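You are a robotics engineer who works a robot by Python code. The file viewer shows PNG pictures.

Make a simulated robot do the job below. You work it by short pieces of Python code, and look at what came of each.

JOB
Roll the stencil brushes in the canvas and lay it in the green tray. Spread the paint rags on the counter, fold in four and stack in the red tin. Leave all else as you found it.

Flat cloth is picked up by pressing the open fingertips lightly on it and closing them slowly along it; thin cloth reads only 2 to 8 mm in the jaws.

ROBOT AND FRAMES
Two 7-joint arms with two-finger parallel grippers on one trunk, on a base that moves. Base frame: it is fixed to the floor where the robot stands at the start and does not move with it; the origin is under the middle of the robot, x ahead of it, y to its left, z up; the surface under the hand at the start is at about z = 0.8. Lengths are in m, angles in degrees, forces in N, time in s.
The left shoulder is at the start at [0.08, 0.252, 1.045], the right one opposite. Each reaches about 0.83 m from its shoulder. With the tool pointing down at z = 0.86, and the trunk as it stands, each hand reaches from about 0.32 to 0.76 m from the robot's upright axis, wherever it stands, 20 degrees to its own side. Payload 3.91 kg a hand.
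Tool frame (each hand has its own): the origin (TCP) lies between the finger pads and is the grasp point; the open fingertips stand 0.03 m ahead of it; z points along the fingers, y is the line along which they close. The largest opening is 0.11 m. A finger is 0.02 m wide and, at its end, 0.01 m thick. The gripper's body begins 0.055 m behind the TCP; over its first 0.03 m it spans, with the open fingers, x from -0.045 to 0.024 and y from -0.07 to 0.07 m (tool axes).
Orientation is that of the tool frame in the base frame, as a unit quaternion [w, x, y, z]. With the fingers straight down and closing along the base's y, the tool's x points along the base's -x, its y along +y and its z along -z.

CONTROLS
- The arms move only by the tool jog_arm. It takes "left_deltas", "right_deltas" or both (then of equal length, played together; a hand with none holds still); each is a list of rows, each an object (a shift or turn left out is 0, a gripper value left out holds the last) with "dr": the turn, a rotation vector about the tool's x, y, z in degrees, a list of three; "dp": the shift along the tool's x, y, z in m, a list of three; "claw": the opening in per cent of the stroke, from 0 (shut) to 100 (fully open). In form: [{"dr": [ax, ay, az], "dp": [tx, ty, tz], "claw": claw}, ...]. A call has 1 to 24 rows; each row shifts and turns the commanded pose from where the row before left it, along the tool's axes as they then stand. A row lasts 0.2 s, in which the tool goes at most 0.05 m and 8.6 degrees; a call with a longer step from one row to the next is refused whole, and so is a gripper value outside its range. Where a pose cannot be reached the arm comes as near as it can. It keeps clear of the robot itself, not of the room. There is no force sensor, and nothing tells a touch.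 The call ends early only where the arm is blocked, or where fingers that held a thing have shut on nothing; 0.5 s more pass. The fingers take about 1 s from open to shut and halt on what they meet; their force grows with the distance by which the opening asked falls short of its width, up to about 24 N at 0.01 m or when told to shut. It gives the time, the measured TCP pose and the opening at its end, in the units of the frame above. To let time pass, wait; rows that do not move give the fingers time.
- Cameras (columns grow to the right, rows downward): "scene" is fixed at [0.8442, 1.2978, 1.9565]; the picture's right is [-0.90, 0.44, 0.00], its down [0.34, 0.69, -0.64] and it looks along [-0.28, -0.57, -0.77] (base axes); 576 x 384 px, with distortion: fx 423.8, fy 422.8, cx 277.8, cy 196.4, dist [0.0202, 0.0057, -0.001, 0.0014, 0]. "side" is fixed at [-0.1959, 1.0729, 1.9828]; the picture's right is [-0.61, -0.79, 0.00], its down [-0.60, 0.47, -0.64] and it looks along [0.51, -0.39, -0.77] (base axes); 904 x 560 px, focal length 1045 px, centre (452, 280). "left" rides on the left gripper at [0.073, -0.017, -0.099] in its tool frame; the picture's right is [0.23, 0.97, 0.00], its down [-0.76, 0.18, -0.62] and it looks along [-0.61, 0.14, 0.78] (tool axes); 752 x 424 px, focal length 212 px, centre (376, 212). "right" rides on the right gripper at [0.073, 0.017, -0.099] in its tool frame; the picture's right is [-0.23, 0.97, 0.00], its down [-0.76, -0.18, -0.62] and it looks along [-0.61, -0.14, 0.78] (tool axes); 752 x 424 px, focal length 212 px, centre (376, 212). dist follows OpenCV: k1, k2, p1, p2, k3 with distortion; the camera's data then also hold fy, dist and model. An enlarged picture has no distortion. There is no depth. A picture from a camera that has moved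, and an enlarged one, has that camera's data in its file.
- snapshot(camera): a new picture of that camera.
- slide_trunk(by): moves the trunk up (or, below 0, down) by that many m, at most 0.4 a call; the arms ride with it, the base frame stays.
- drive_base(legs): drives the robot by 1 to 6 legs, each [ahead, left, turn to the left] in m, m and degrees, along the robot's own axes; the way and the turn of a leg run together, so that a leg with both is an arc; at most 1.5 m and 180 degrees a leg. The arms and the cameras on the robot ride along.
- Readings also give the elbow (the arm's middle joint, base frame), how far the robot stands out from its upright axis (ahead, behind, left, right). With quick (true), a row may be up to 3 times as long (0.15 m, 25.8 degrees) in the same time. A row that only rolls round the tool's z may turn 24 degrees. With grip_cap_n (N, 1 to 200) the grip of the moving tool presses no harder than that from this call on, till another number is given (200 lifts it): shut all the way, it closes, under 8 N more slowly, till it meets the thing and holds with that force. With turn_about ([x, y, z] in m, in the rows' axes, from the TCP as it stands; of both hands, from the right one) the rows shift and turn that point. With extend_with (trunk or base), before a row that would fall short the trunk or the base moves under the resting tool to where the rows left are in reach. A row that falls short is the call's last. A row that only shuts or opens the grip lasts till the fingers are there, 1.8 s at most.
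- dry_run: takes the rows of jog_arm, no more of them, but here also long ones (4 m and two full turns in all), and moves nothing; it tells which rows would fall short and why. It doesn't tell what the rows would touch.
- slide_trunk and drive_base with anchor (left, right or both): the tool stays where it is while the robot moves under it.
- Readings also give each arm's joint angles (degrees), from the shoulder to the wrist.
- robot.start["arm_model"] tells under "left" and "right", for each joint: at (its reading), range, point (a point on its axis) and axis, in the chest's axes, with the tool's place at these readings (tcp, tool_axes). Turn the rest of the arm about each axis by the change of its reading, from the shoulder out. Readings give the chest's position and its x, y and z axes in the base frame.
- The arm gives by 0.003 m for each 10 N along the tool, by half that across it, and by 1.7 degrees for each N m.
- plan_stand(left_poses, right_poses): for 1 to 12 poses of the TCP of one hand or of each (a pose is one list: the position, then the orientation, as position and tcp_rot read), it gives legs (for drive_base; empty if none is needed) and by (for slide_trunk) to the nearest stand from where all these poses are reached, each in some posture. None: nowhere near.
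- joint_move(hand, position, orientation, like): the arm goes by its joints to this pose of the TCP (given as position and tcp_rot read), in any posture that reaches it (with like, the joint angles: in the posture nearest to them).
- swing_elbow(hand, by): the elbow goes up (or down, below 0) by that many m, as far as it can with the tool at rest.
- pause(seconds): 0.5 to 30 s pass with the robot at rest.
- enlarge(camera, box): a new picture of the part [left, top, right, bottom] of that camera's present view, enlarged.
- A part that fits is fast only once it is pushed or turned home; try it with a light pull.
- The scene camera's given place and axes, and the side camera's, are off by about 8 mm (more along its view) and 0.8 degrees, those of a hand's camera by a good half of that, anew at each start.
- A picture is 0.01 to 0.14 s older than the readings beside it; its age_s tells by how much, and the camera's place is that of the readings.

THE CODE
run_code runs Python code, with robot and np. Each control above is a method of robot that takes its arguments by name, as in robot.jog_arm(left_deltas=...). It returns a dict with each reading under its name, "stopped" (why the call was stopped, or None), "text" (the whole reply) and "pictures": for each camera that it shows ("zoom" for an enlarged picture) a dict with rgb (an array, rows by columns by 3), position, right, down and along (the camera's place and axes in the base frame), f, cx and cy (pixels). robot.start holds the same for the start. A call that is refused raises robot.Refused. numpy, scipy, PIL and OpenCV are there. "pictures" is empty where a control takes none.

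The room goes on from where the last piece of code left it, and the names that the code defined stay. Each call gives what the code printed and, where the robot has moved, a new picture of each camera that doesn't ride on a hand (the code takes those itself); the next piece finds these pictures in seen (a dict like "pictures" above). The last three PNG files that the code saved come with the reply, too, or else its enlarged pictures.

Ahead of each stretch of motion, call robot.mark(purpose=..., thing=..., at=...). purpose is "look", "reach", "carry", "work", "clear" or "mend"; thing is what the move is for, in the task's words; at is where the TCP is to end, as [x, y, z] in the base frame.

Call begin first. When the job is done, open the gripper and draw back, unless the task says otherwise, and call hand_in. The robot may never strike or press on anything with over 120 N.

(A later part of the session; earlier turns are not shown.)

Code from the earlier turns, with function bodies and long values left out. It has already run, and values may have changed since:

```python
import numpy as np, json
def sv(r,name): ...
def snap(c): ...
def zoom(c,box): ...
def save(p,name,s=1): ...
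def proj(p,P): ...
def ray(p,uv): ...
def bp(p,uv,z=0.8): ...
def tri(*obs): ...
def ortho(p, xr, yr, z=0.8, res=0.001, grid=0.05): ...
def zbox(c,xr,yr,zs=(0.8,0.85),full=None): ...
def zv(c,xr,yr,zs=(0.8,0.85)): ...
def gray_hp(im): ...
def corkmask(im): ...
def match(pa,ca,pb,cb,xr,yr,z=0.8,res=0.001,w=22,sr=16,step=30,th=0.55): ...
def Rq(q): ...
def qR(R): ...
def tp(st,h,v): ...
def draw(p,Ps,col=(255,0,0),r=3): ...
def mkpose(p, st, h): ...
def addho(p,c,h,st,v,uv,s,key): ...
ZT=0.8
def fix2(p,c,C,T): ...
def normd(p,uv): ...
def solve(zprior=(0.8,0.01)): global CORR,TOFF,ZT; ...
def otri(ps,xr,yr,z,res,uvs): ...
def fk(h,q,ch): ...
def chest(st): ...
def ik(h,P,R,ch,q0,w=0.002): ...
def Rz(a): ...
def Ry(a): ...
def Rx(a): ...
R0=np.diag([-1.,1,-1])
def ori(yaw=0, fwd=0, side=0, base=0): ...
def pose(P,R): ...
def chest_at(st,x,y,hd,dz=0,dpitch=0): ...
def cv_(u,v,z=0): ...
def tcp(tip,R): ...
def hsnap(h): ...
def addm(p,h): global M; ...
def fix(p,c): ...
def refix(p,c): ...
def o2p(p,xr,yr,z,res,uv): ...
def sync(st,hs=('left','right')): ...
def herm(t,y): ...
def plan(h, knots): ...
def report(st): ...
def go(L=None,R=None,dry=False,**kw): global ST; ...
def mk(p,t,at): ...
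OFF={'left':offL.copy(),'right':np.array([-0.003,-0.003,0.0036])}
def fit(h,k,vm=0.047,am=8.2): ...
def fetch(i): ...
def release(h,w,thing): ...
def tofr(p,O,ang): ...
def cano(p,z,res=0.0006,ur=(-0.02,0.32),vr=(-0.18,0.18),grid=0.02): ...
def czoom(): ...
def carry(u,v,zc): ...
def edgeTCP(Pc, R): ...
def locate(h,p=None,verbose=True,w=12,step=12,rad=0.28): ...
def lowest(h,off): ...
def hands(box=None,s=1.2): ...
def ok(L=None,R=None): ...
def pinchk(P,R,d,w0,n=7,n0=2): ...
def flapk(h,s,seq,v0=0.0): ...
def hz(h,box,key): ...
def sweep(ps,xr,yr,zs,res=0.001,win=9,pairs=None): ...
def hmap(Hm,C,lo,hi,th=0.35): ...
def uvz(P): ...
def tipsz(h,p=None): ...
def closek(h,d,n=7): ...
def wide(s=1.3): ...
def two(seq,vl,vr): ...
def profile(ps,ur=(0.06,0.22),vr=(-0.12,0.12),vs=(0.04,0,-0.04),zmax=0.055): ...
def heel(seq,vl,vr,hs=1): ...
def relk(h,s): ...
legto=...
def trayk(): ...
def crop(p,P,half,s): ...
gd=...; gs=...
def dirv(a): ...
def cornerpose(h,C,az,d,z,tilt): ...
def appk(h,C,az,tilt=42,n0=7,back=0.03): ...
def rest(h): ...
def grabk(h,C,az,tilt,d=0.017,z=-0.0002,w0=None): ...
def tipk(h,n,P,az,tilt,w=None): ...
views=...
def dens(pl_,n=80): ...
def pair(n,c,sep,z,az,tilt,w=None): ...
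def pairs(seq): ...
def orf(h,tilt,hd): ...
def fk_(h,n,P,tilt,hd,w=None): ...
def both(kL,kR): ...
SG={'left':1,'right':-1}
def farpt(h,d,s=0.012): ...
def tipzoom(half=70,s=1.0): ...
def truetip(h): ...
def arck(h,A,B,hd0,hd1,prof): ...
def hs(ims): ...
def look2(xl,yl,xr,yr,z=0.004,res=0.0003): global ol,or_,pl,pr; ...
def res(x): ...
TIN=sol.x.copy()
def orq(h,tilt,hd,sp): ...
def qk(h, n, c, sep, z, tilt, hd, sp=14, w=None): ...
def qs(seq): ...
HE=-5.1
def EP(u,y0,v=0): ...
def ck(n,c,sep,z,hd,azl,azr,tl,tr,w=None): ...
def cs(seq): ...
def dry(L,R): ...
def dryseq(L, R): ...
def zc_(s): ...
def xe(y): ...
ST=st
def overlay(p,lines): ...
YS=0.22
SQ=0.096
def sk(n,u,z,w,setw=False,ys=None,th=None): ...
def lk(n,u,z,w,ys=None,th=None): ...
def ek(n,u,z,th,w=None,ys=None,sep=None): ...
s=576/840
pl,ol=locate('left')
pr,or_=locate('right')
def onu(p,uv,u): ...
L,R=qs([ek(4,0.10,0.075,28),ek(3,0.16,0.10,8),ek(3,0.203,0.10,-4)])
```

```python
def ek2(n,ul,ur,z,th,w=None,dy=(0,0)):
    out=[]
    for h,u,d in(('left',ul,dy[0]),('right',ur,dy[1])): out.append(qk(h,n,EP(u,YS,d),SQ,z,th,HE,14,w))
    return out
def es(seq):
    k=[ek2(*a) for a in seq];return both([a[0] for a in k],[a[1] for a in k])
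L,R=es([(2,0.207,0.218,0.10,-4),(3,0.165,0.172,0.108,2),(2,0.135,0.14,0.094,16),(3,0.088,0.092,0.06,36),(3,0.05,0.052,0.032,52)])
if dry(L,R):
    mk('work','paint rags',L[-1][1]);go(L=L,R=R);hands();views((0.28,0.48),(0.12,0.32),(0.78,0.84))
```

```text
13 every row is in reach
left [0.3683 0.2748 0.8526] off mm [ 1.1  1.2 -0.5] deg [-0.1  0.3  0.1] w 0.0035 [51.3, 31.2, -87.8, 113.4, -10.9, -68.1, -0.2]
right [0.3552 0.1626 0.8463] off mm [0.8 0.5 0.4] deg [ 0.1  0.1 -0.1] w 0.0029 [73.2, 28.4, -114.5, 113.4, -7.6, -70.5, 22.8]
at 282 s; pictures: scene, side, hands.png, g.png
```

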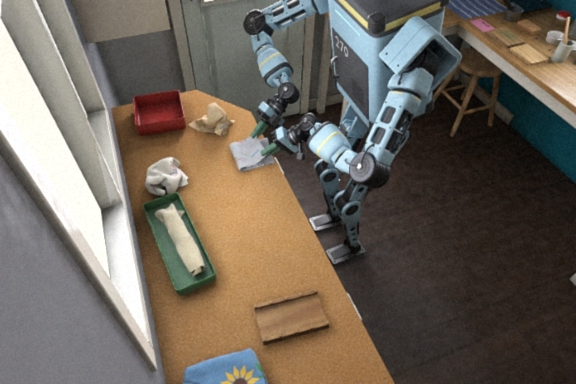

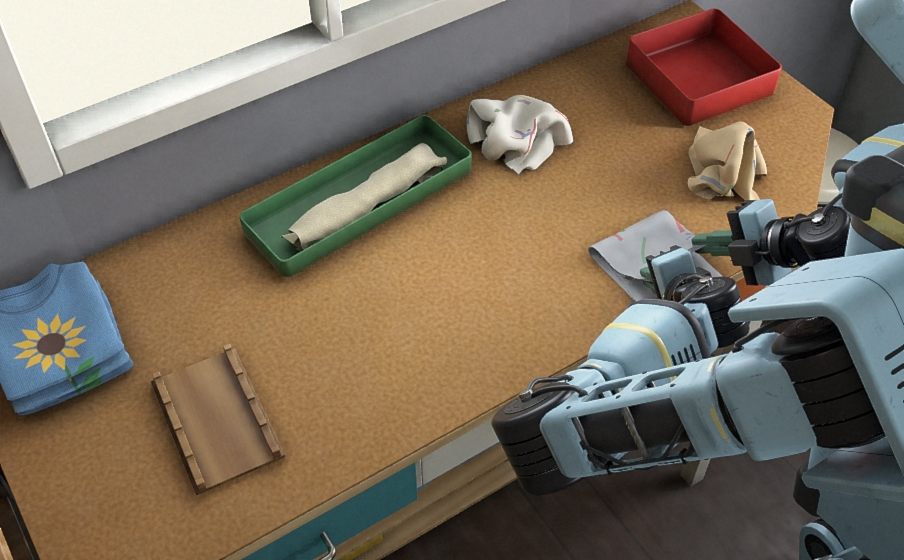

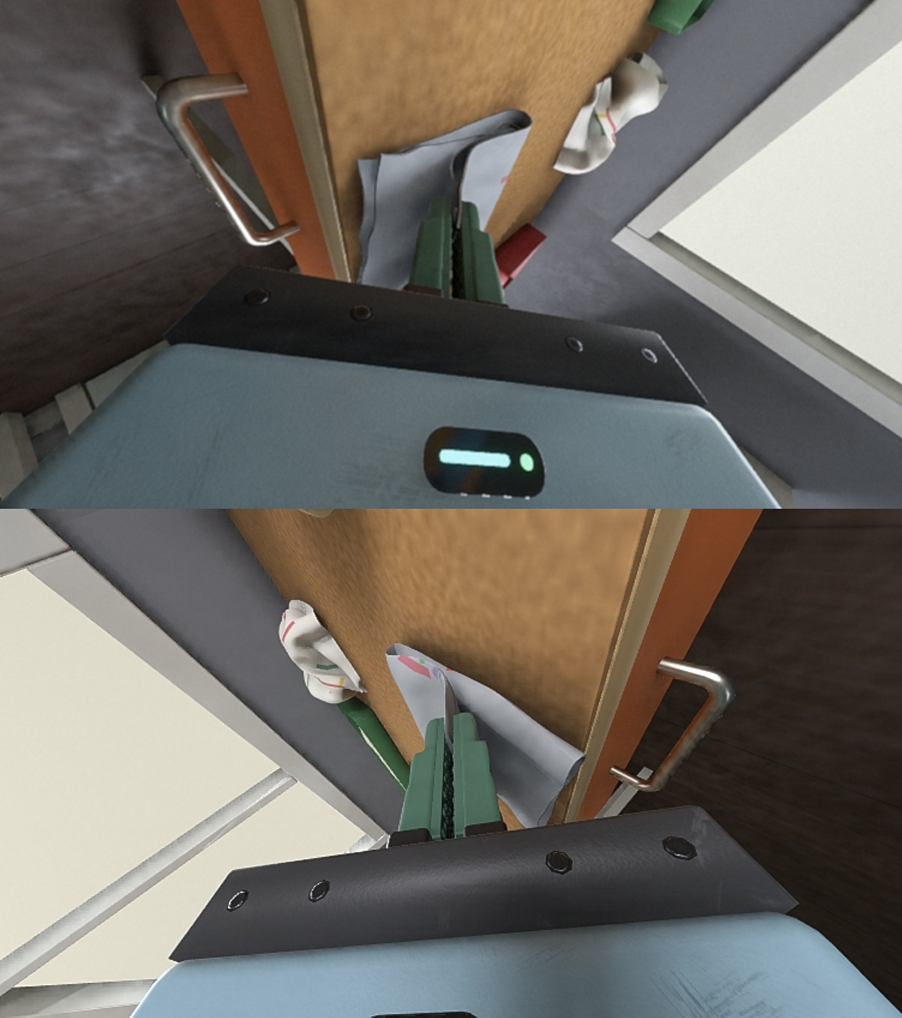

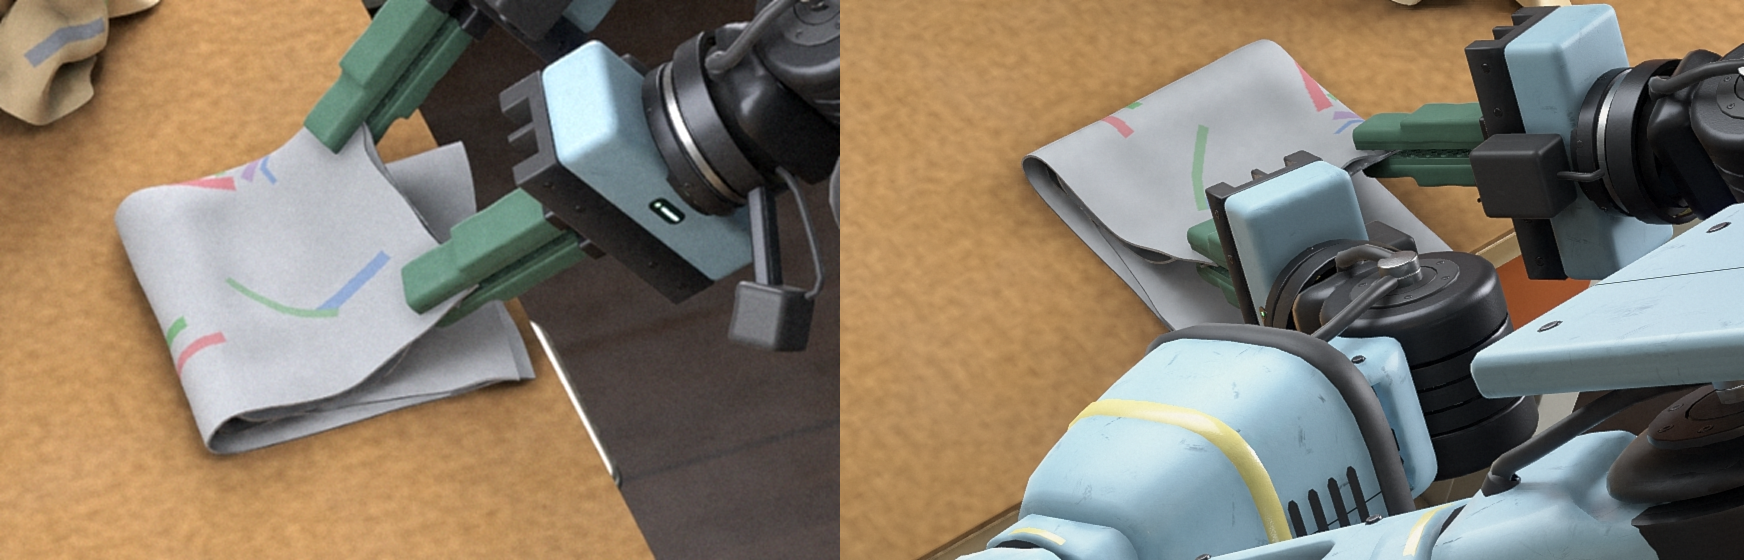

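```python
pl,ol=locate('left');pr,or_=locate('right')
for n,pp in(('tailT',((gs,(534*s,378*s)),(pl,(359/1.2,160/1.2)))),('tailB',((gs,(520*s,380*s)),(pl,(381/1.2,154/1.2)))),('tailF',((gs,(463*s,143*s)),(pr,(584/1.2,(757-509)/1.2)))),('foldL',((gs,(208*s,440*s)),(gd,(1024-840,162)))),('foldF',((gs,(116*s,207*s)),(gd,(1266-840,40))))):
    P,e=tri(*pp);print(n,np.round(P,4),'u',round(P[0]-xe(P[1]),4),'z',round(P[2]-ZT,4),e)
OFF['left']=ol.copy();OFF['right']=or_.copy()
for h in SG: t=truetip(h);print(h,t,t[0]-xe(t[1]))
```

```text
left n 238 tip offset mm [-6.5 -0.8 -1.6] rot [ 0.56  0.21 -1.11] sd [0.4 0.4 0.4] rms 0.17
right n 422 tip offset mm [3.2 0.1 6.2] rot [ 0.06 -0.27 -0.8 ] sd [0.3 0.2 0.2] rms 0.12
tailT [0.3507 0.2983 0.8025] u 0.0114 z 0.0013 [0.0, 0.0]
tailB [0.3585 0.3011 0.8076] u 0.0189 z 0.0065 [0.0001, 0.0001]
tailF [0.3207 0.1679 0.8123] u -0.007 z 0.0112 [0.0001, 0.0001]
foldL [0.4863 0.2809 0.8114] u 0.1485 z 0.0102 [0.0008, 0.0008]
foldF [0.4691 0.1408 0.814 ] u 0.1437 z 0.0128 [0.0004, 0.0004]
left [0.38396865 0.26477764 0.8329909 ] 0.04760343689619251
right [0.38188712 0.16792315 0.83449085] 0.05414196045918174
at 282 s; pictures: none, as the robot has not moved
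```

```python
YS=0.232;SQ=0.098
L,R=es([(2,0.037,0.022,0.022,56),(2,0.034,0.0135,0.0085,56),(4,0.002,0.0,0.008,56)])
a=np.radians(56)
L2,R2=qs([(1,EP(0.001,YS),SQ,0.0125,56,HE,14),lk(2,-0.003,0.012,0.022),lk(3,-0.04,0.008,0.045),lk(1,-0.043,0.007,0.045)])
if dry(L,R):
    mk('work','paint rags',L[-1][1]);go(L=L,R=R)
    L2,R2=qs([(1,EP(0.001,YS),SQ,0.0125,56,HE,14),lk(2,-0.003,0.012,0.022),lk(3,-0.043,0.007,0.045)])
    mk('clear','paint rags',L2[-1][1]);go(L=L2,R=R2);tipzoom(150);views((0.28,0.48),(0.12,0.32),(0.78,0.84))
```

```text
8 every row is in reach
left [0.3274 0.291  0.8321] off mm [4.5 0.2 5. ] deg [-0.3 -1.4  0. ] w 0.0033 [43.7, 33.6, -90.2, 115.2, -26.7, -68.6, 4.4]
right [0.305  0.1785 0.8241] off mm [3.8 0.5 4.8] deg [-0.1 -1.2  0.1] w 0.0026 [66.0, 25.2, -118.4, 113.7, -20.4, -79.7, 26.1]
left [0.2915 0.2946 0.8448] off mm [0.9 1.  0.1] deg [ 0.1 -0.1  0.1] w 0.0449 [42.3, 34.6, -92.5, 121.6, -27.5, -74.4, 3.3]
right [0.272  0.1801 0.8377] off mm [ 1.1 -0.6  0.7] deg [0.  0.1 0.2] w 0.0447 [65.3, 25.5, -119.7, 119.9, -20.5, -85.2, 25.0]
at 286 s; pictures: scene, side, tips.png, g.png
```

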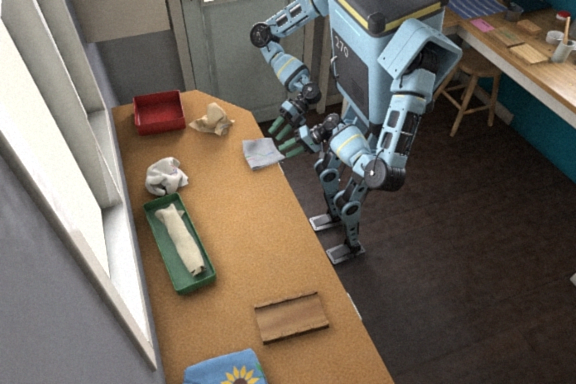

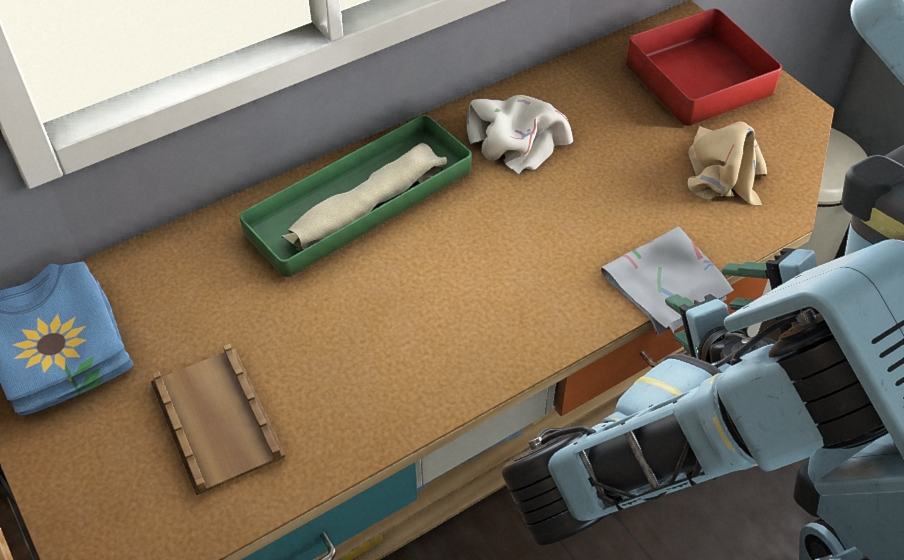

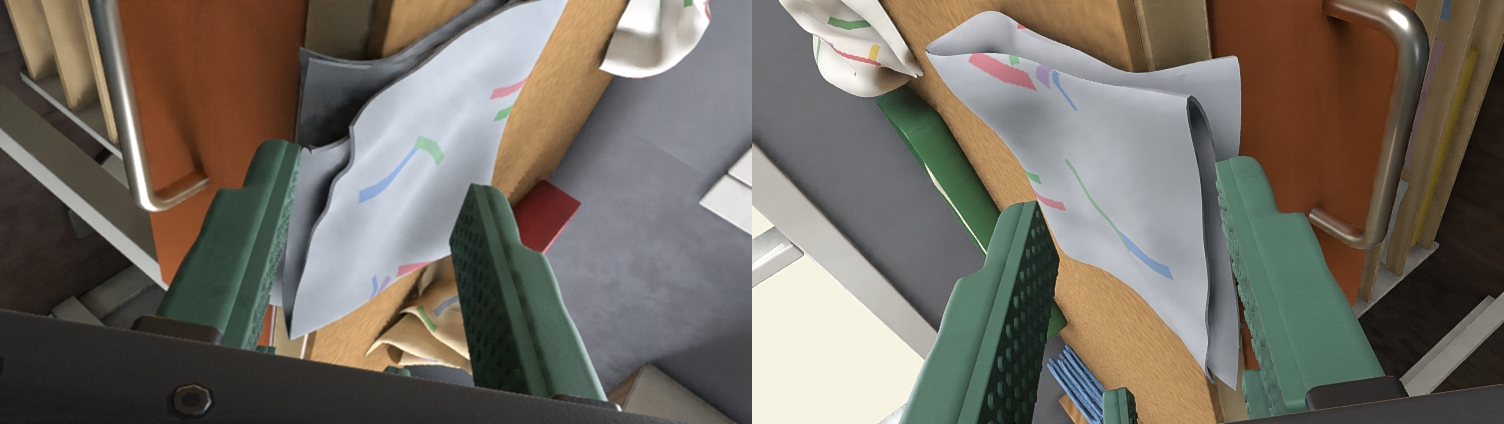

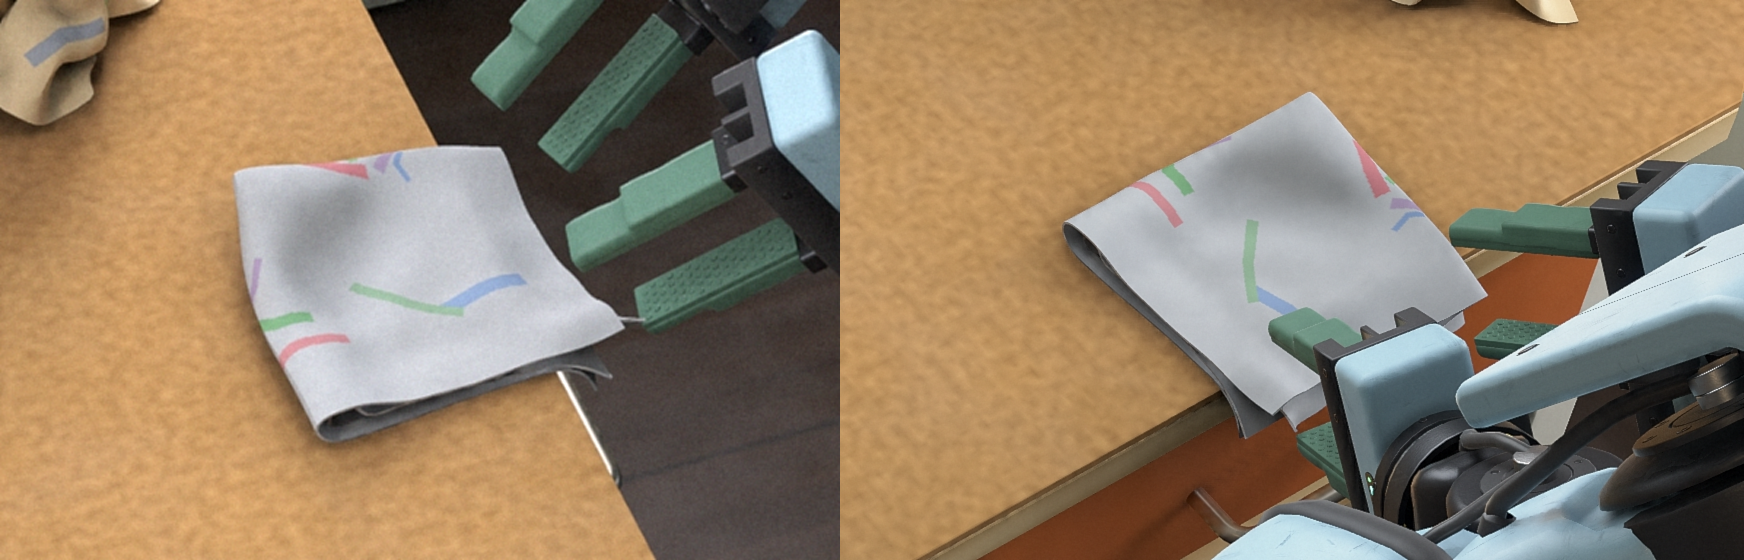

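```python
for n,a,b in(('T held',(624,327),(1275,417)),('B held',(643,321),(1297,431)),('B tail',(611,377),(1250,435)),('T tail',(598,390),(1241,439)),('F held',(501,148),(1487,296)),('foldL',(318,430),(1064,228)),('foldF',(235,173),(1311,93))):
    P,e=tri((gs,(a[0]*s,a[1]*s)),(gd,(b[0]-840,b[1])));print(n,np.round(P,4),'u',round(P[0]-xe(P[1]),4),'z',round(P[2]-ZT,4),e)
pl,ol=locate('left');pr,or_=locate('right');hands()
a=zv('side',(0.29,0.33),(0.15,0.20),(0.77,0.82));save(a['rgb'],'g')
```

```text
T held [0.3096 0.2983 0.8133] u -0.0298 z 0.0121 [0.0004, 0.0004]
B held [0.2994 0.2949 0.81  ] u -0.0396 z 0.0088 [0.0003, 0.0003]
B tail [0.3177 0.3018 0.7927] u -0.0219 z -0.0085 [0.0009, 0.0009]
T tail [0.3224 0.3004 0.7848] u -0.0171 z -0.0164 [0.0001, 0.0001]
F held [0.3026 0.1675 0.8021] u -0.0251 z 0.0009 [0.0002, 0.0002]
foldL [0.445  0.2952 0.8122] u 0.1059 z 0.011 [0.0003, 0.0003]
foldF [0.4227 0.1624 0.8317] u 0.0954 z 0.0305 [0.0001, 0.0001]
left n 81 tip offset mm [-6.9 -1.  -0.8] rot [ 0.52  0.28 -1.16] sd [0.9 0.6 0.6] rms 0.13
right n 102 tip offset mm [ 3.4 -0.8  5.8] rot [ 0.04 -0.22 -0.85] sd [0.6 0.7 0.4] rms 0.1
at 286 s; pictures: hands.png, g.png
```

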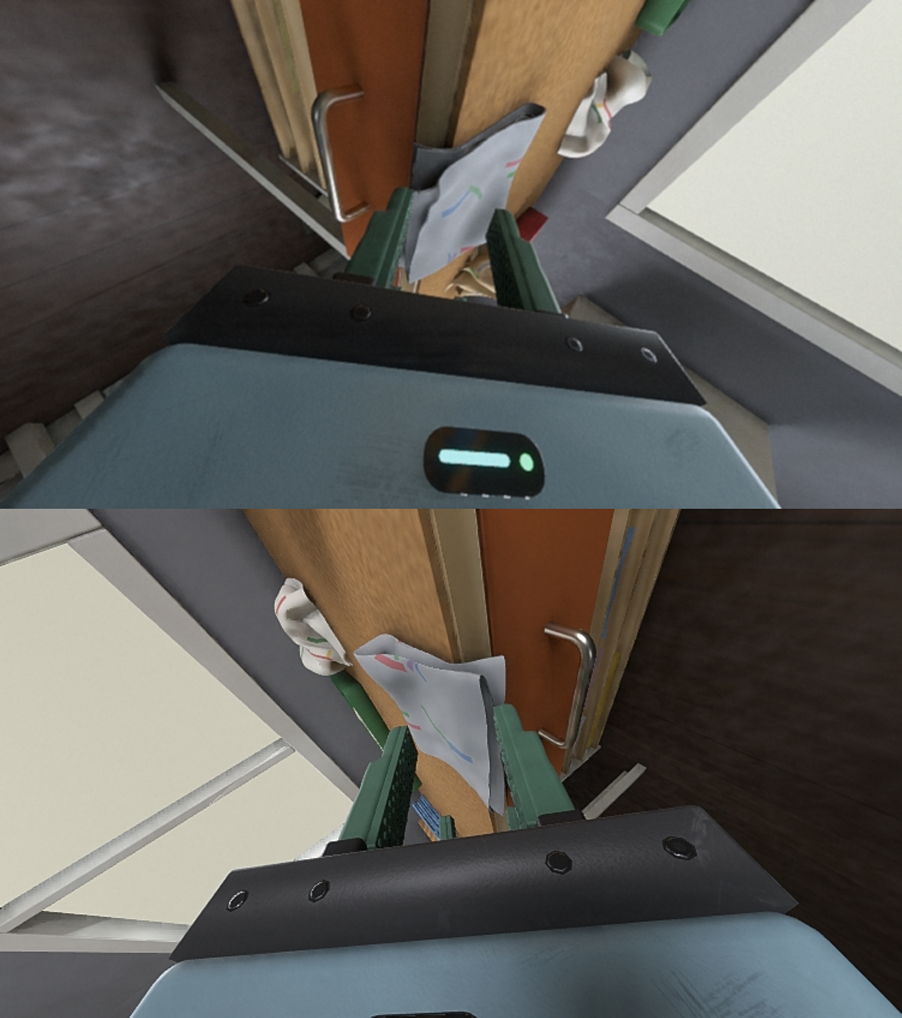

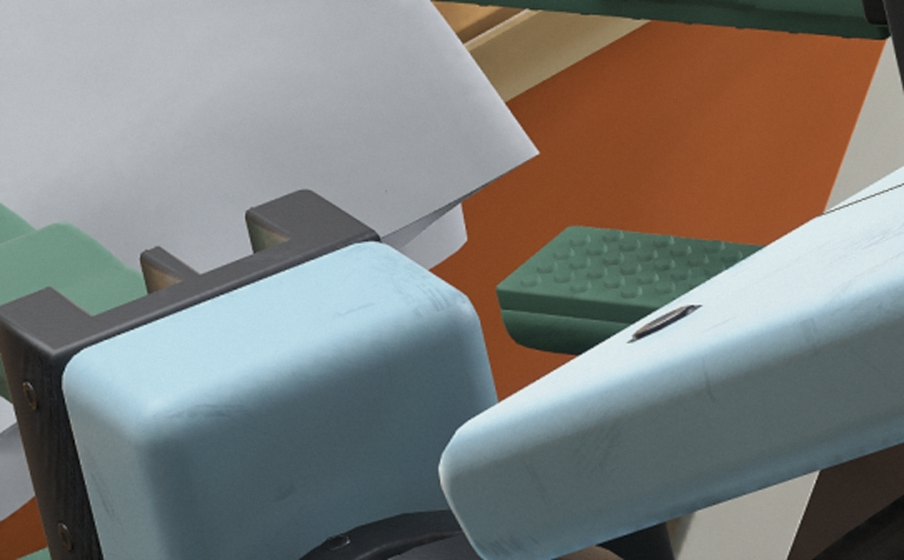

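```python
P,e=tri((pl,(365/1.2,211/1.2)),(pr,(545/1.2,(629-509)/1.2)));print('handle root',P,P[0]-xe(P[1]),P[2]-ZT,e)
P,e=tri((a,(467,240)),(pr,(506/1.2,(657-509)/1.2)));print('F tail',P,P[0]-xe(P[1]),P[2]-ZT,e)
OFF['left']=ol.copy();OFF['right']=or_.copy()
YS=0.2355;SQ=0.099
seq=[lk(1,-0.049,-0.008,0.055),lk(2,-0.041,-0.040,0.076),lk(2,-0.012,-0.041,0.076),lk(3,-0.0085,-0.008,0.042),lk(2,-0.005,0.007,0.018),lk(2,-0.0045,0.011,0.0),lk(2,-0.0045,0.011,0.0)]
L,R=qs(seq);dry(L,R)
```

```text
handle root [0.32938341 0.18287658 0.71811551] 0.0003073977623534452 -0.0830676059304466 [0.0025, 0.0025]
F tail [0.30837771 0.16830949 0.7775015 ] -0.019401838484358447 -0.02368161208688635 [0.0001, 0.0001]
14 every row is in reach
at 286 s; pictures: scene, side
```

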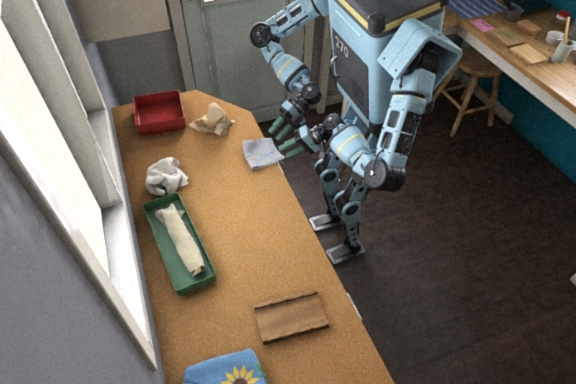

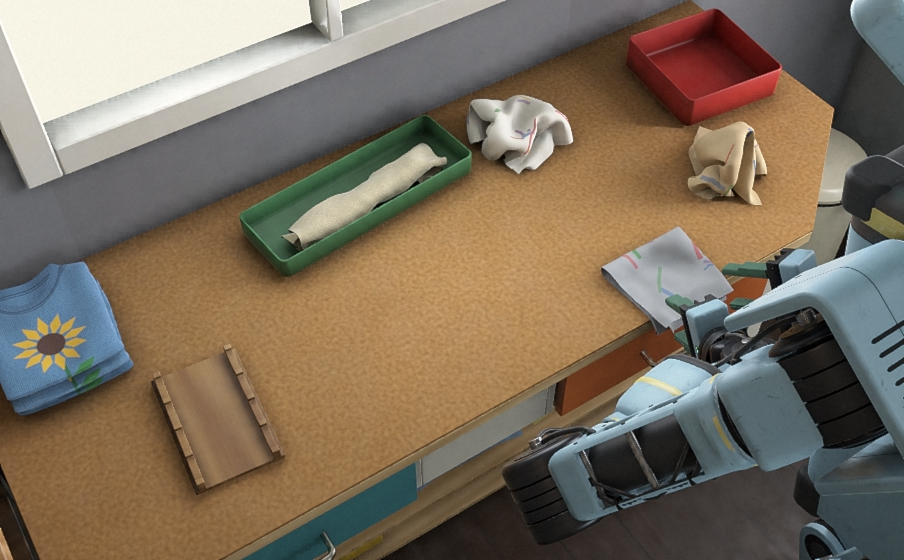

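```python
seq=[lk(1,-0.049,-0.008,0.055),lk(2,-0.041,-0.039,0.074),lk(2,-0.0105,-0.038,0.074),lk(1,-0.0105,-0.027,0.064),lk(2,-0.0155,-0.010,0.048),lk(2,-0.010,0.003,0.03),lk(1,-0.005,0.008,0.016),lk(2,-0.0045,0.011,0.0),lk(2,-0.0045,0.011,0.0)]
L,R=qs(seq)
if dry(L,R):
    mk('reach','paint rags',L[-1][1]);go(L=L,R=R);tipzoom(90);views((0.28,0.48),(0.12,0.32),(0.78,0.84))
```

```text
15 every row is in reach
left [0.318  0.296  0.8294] off mm [0.8 0.4 0.1] deg [ 0.2 -0.   0.2] w 0.0044 [43.8, 34.3, -91.3, 116.6, -25.8, -69.7, 4.5]
right [0.2973 0.1824 0.8229] off mm [0.5 0.1 0.3] deg [0.1 0.2 0.2] w 0.0051 [65.4, 24.9, -118.0, 114.5, -19.3, -80.1, 25.6]
at 289 s; pictures: scene, side, tips.png, g.png
```

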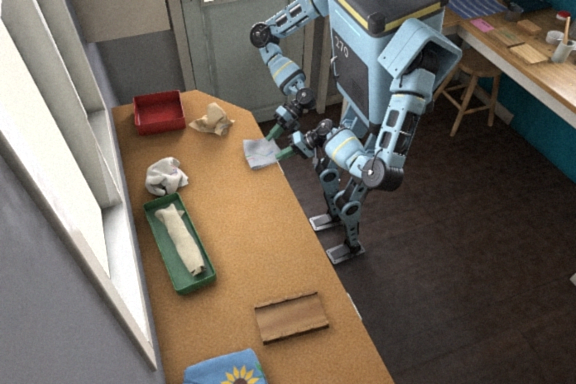

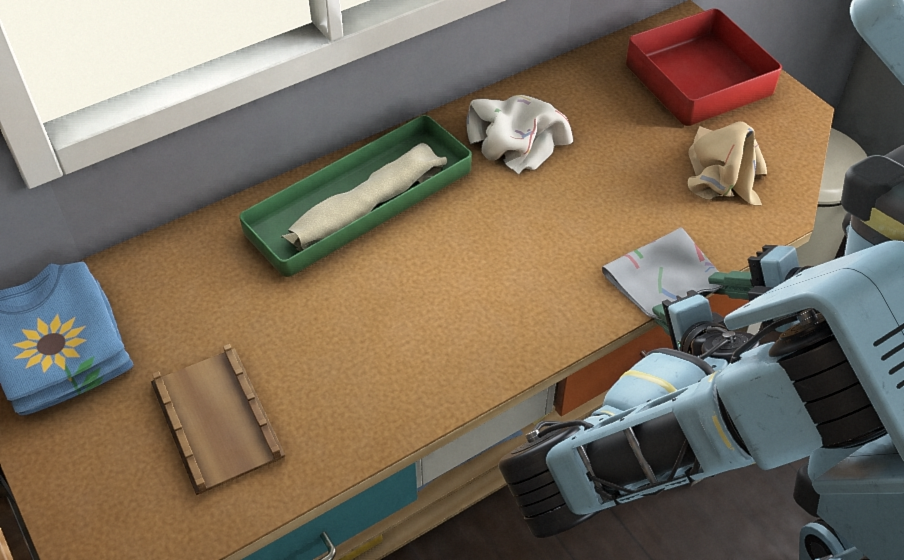

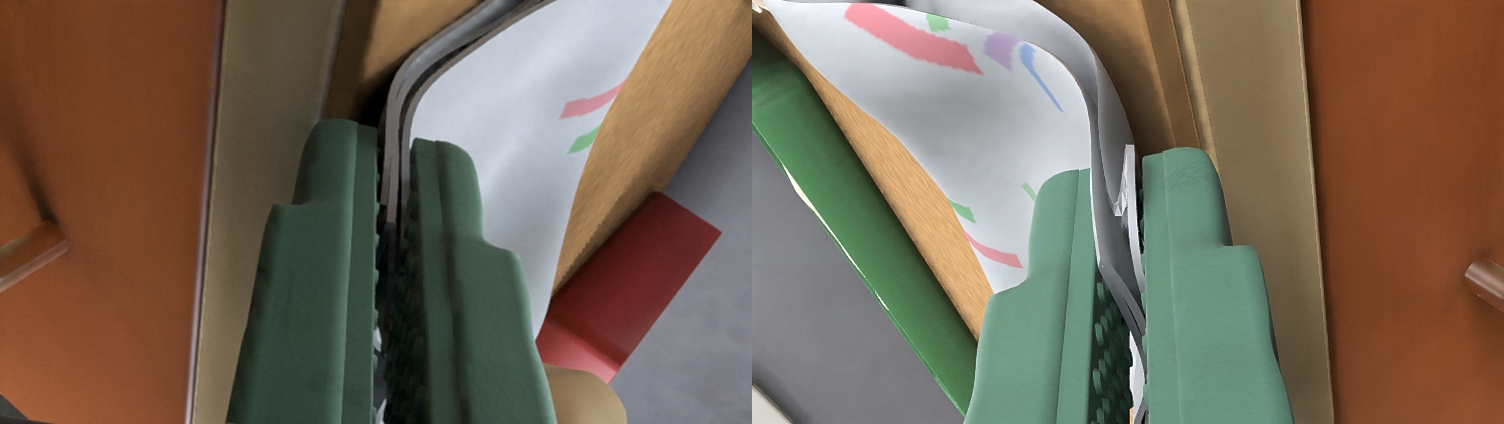

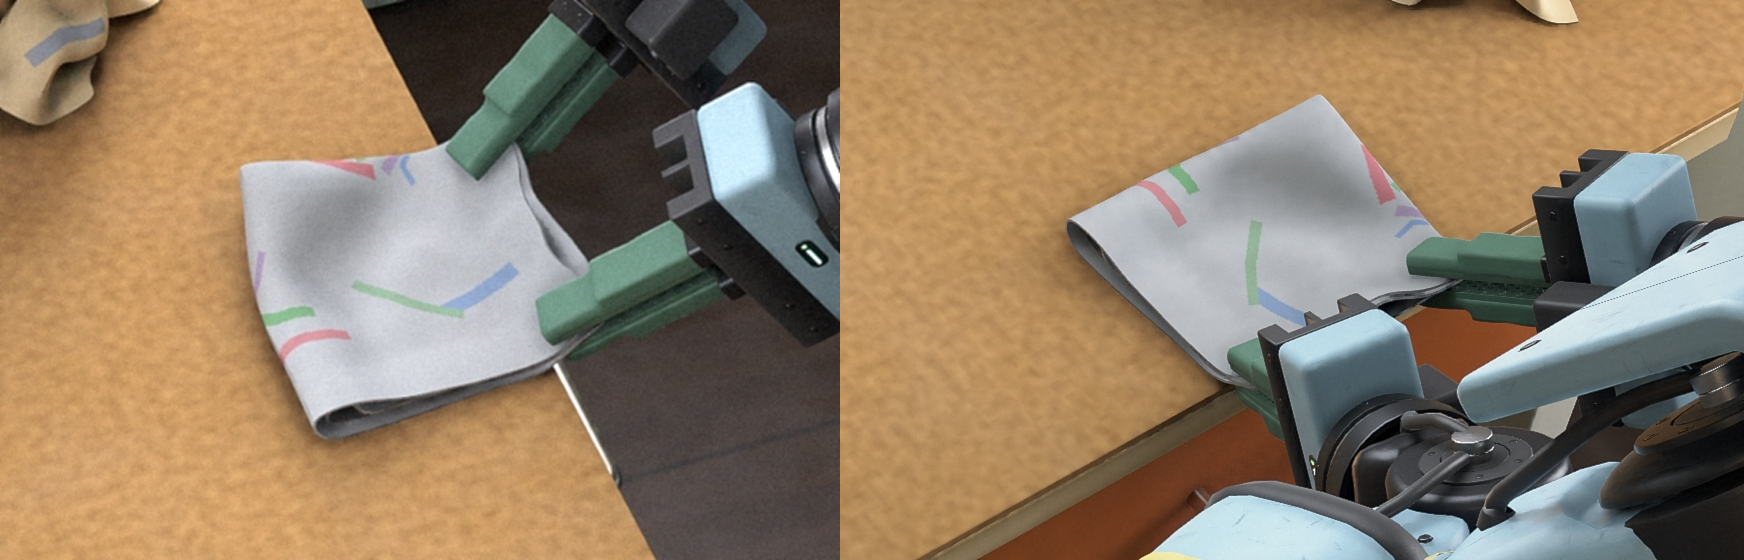

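```python
def emul(K,b):
    bx,by,bh=ST['robot x, y, heading'];Rr=Rz(bh-b[2])
    return [(n,Rr@(P-np.array([b[0],b[1],0]))+np.array([bx,by,0]),Rr@R,w) for n,P,R,w in K]
TC=TIN[:2];HT=TIN[2];ut=dirv(HT)[:2];vt=dirv(HT+90)[:2]
def TP(u,v=0): return TC+u*ut+v*vt
def tk(n,u,z,th,w=None,v=0,sp=14): return (n,TP(u,v),SQ,z,th,HT,sp,w)
lift=[(2,EP(0.005,YS),SQ,0.045,52,HE,14),(4,EP(0.08,0.2),SQ,0.17,36,HE,14),(3,(0.49,0.165),SQ,0.225,28,HE,14)]
lay=[tk(4,0.07,0.2,24),tk(3,0.072,0.125,20),tk(3,0.02,0.06,20),tk(3,-0.035,0.018,22)]
L0,R0_=qs(lift);L1,R1=qs(lay)
for b in[(0.07,0.05,-12),(0.05,0.02,-12),(0.03,0.0,-12),(0.07,0.1,-18),(0.085,0.1,-12)]:
    print(b,end=' ');dryseq(L0+emul(L1,b),R0_+emul(R1,b))
```

```text
(0.07, 0.05, -12) every row is in reach
(0.05, 0.02, -12) left hand would fall short: row 5 (row 5: the arm is stretched; short by 0.008 m and 0.0 degrees; another posture of the arm reaches the last pose; with extend_with the robot looks for a place from which the rows are in reach)
(0.03, 0.0, -12) left hand would fall short: row 5 (row 5: the arm is stretched; short by 0.032 m and 2.0 degrees; another posture of the arm reaches the last pose; with extend_with the robot looks for a place from which the rows are in reach)
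right hand would fall short: row 5 (row 5: the arm is stretched; short by 0.013 m and 1.0 degrees; another posture of the arm reaches the last pose; with extend_with the robot looks for a place from which the rows are in reach)
(0.07, 0.1, -18) left hand would fall short: row 5 (row 5: the arm is stretched; short by 0.006 m and 0.0 degrees; another posture of the arm reaches the last pose; with extend_with the robot looks for a place from which the rows are in reach)
(0.085, 0.1, -12) left hand would fall short: row 5 (row 5: the arm is stretched; short by 0.046 m and 3.0 degrees; another posture of the arm reaches the last pose; with extend_with the robot looks for a place from which the rows are in reach)
at 289 s; pictures: scene, side
```

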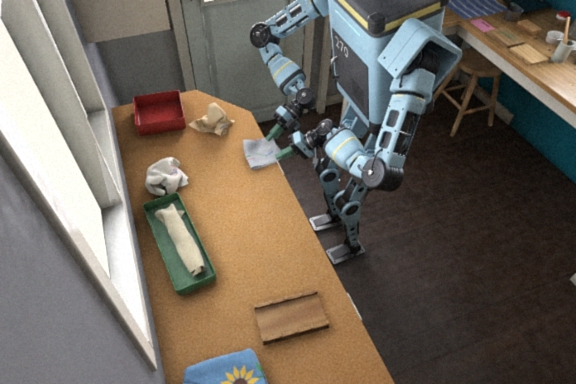

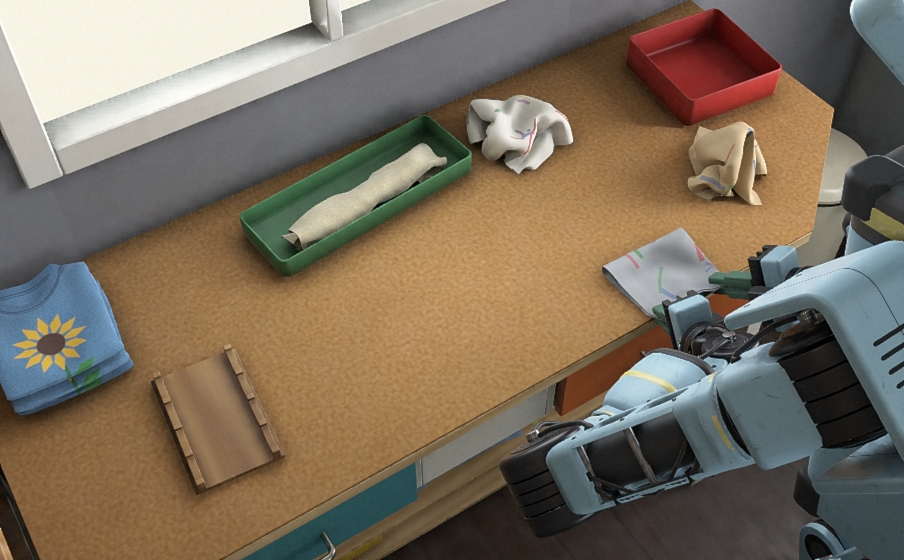

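```python
views((0.72,0.9),(-0.2,0.3),(0.8,1.15))
```

```text
at 289 s; pictures: g.png
```

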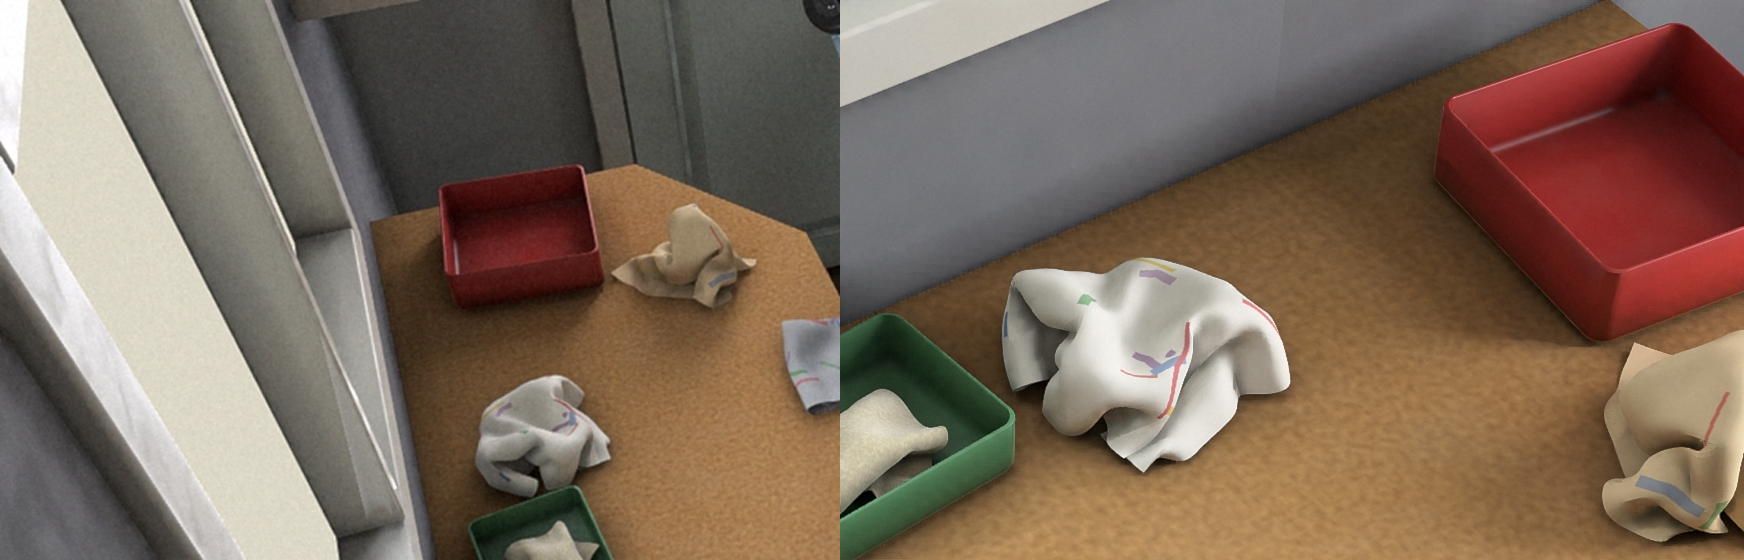

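```python
L,R=qs(lift)
mk('carry','paint rags',tcp(np.r_[TP(0.06),ZT+0.15],R0))
if dry(L,R):
    go(L=L,R=R)
    st=robot.drive_base(legs=[legto(0.075,0.03,-13)]);ST=st;sync(st);print(st['robot x, y, heading'],st['stopped'],st['left_grip_width'],st['right_grip_width'])
    pl,ol=locate('left');pr,or_=locate('right');hands();views((0.5,0.78),(-0.25,0.0),(0.8,1.05))
```

```text
9 every row is in reach
left [0.4891 0.2243 1.0527] off mm [ 0.8  0.5 -0. ] deg [-0.2 -0.3 -0.2] w 0.0044 [79.1, 18.1, -65.9, 96.4, 49.0, -84.1, -25.3]
right [0.4689 0.1111 1.0456] off mm [ 1.   0.6 -0.5] deg [0.3 0.  0. ] w 0.0048 [102.3, 36.0, -96.9, 105.6, 65.9, -61.2, -16.7]
[0.0571, 0.084, -11.2] stopped in leg 1: the robot was blocked (the scanner: something stands in the base's way); the commanded pose is now the measured one 0.0044 0.0048
left n 186 tip offset mm [-0.7  2.9 -3.6] rot [ 0.41 -0.3  -0.44] sd [0.4 0.3 0.2] rms 0.22
right n 409 tip offset mm [-1.3  3.5  5.5] rot [-0.16  0.   -0.31] sd [0.3 0.2 0.3] rms 0.16
at 298 s; pictures: scene, side, hands.png, g.png
```

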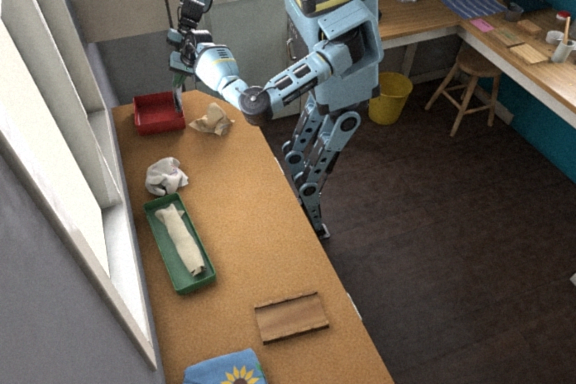

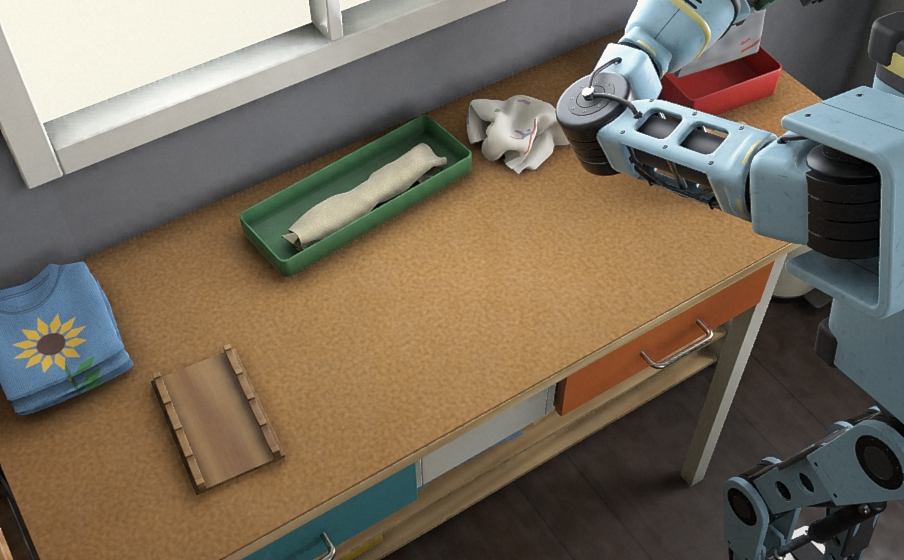

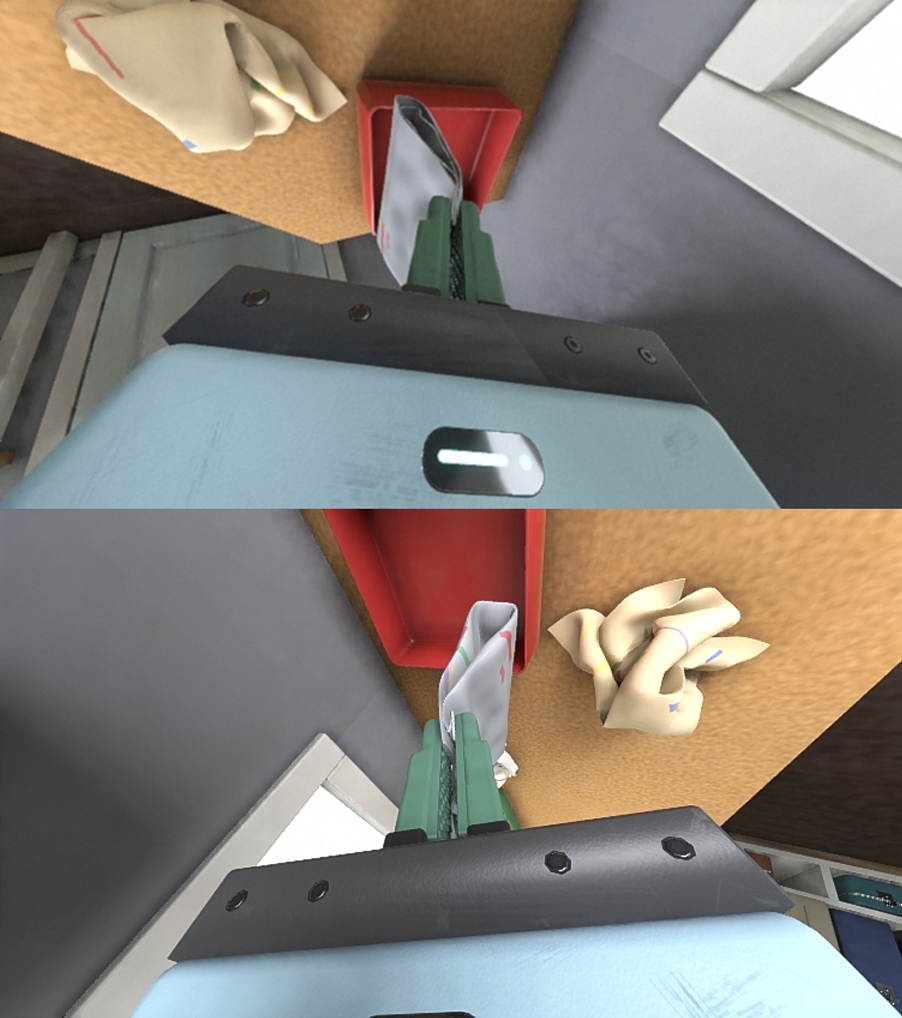

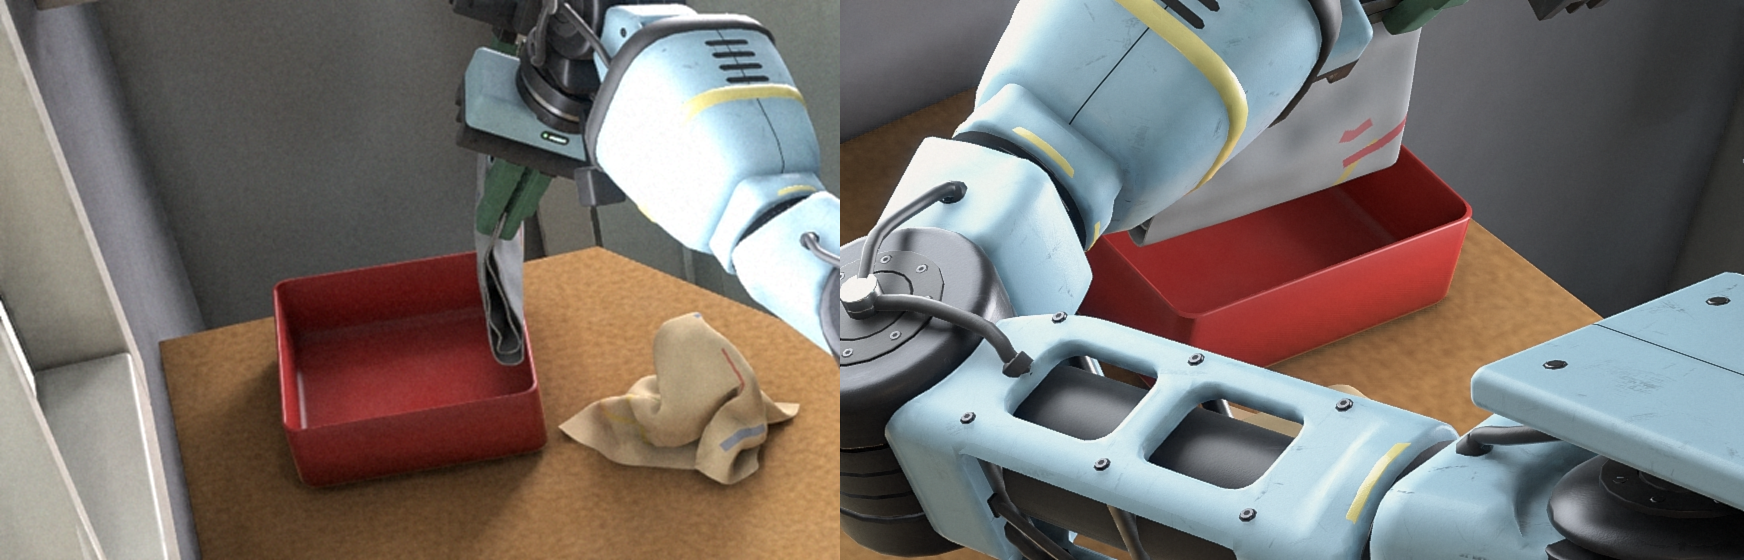

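```python
OFF['left']=ol.copy();OFF['right']=or_.copy()
def tinf(P): d=np.array(P[:2])-TC;return np.round([d@ut,d@vt,P[2]-ZT],4)
for h in SG: print(h,tinf(truetip(h)))
for n,pp in(('L',((gs,(510*s,364*s)),(gd,(1143-840,245)),(pl,(403/1.2,96/1.2)))),('F',((gd,(1397-840,163)),(pr,(516/1.2,(604-509)/1.2))))):
    P,e=tri(*pp);print(n,tinf(P),e)
lay=[tk(4,0.03,0.19,38),tk(3,0.048,0.115,38),tk(3,0.01,0.06,30),tk(3,-0.035,0.018,22)]
L1,R1=qs(lay);dryseq(L1,R1)
```

```text
left [-0.0876  0.1123  0.2218]
right [-0.0969  0.0126  0.2241]
L [-0.0797  0.1229  0.11  ] [0.0018, 0.0019, 0.0023]
F [-0.1045 -0.0105  0.1304] [0.0001, 0.0001]
every row is in reach
at 298 s; pictures: scene, side
```

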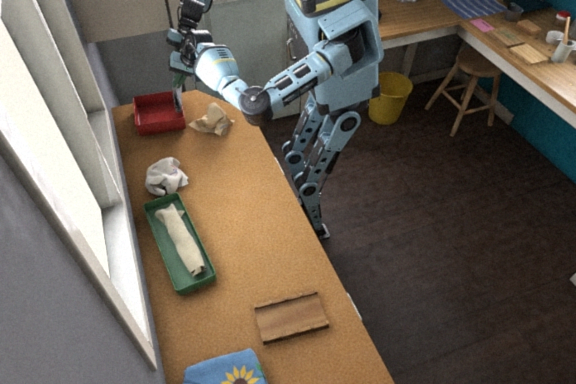

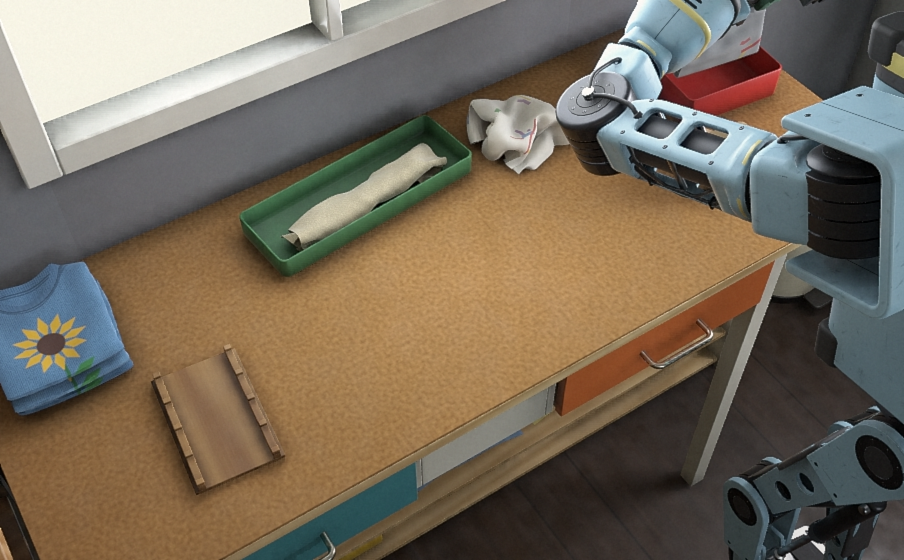

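```python
VT=0.004
lay=[tk(4,0.02,0.195,38,v=VT+0.003),tk(3,0.058,0.128,41,v=VT),tk(2,0.043,0.102,40,v=VT),tk(3,0.002,0.064,32,v=VT),tk(2,-0.026,0.036,24,v=VT),tk(2,-0.036,0.02,20,v=VT)]
L,R=qs(lay)
if dry(L,R):
    mk('carry','paint rags',L[-1][1]);go(L=L,R=R);pl,ol=locate('left');pr,or_=locate('right');hands();views((0.55,0.77),(-0.25,-0.03),(0.8,0.9))
```

```text
16 every row is in reach
left [ 0.6821 -0.083   1.0111] off mm [ 56.8  -8.4 159. ] deg [ -3.4 -17.9  -0.2] w 0.0044 [80.6, 2.1, -69.0, 61.7, 39.5, -62.8, -37.4]
right [ 0.6589 -0.1934  1.0057] off mm [ 56.   -7.  162.7] deg [ -3.8 -18.3   0. ] w 0.0048 [95.9, 33.0, -97.6, 81.4, 61.1, -44.4, -32.4]
STOPPED stopped in row 6 (right hand): the arm was blocked; the commanded pose is now the measured one
t: 299.4
left_position: [0.6821, -0.083, 1.0111]
left_tcp_rot: [0.323, 0.754, 0.56, 0.117]
left_grip_width: 0.0044
left_joint angles: [80.6, 2.1, -69.0, 61.7, 39.5, -62.8, -37.4]
left_elbow: [0.4278, 0.251, 1.134]
right_position: [0.6589, -0.1934, 1.0057]
right_tcp_rot: [0.297, -0.623, 0.701, -0.183]
right_grip_width: 0.0048
right_joint angles: [95.9, 33.0, -97.6, 81.4, 61.1, -44.4, -32.4]
right_elbow: [0.282, -0.3769, 1.2101]
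left joints allow a turn about the tool's z of: [150.0, -180.0]
right joints allow a turn about the tool's z of: [270.0, -160.0]
trunk travel left (down, up): [-0.496, 0.018]
robot x, y, heading: [0.0571, 0.0841, -11.2]
stands out: [0.68, 0.28, 0.32, 0.48]
chest position: [0.0528, 0.0858, 1.2475]
chest axes: [[0.9612, -0.1904, -0.1996], [0.1942, 0.981, -0.0007], [0.1959, -0.0381, 0.9799]]
stopped in row 6 (right hand): the arm was blocked; the commanded pose is now the measured one
Traceback (most recent call last):
  File "code146", line 5, in <module>
    mk('carry','paint rags',L[-1][1]);go(L=L,R=R);pl,ol=locate('left');pr,or_=locate('right');hands();views((0.55,0.77),(-0.25,-0.03),(0.8,0.9))
                                      ~~^^^^^^^^^
  File "code13", line 64, in go
    if st['stopped']: print(st['text']);sync(st,e.keys());raise RuntimeError('stopped')
                                                          ^^^^^^^^^^^^^^^^^^^^^^^^^^^^^
RuntimeError: stopped
at 299 s; pictures: scene, side
```

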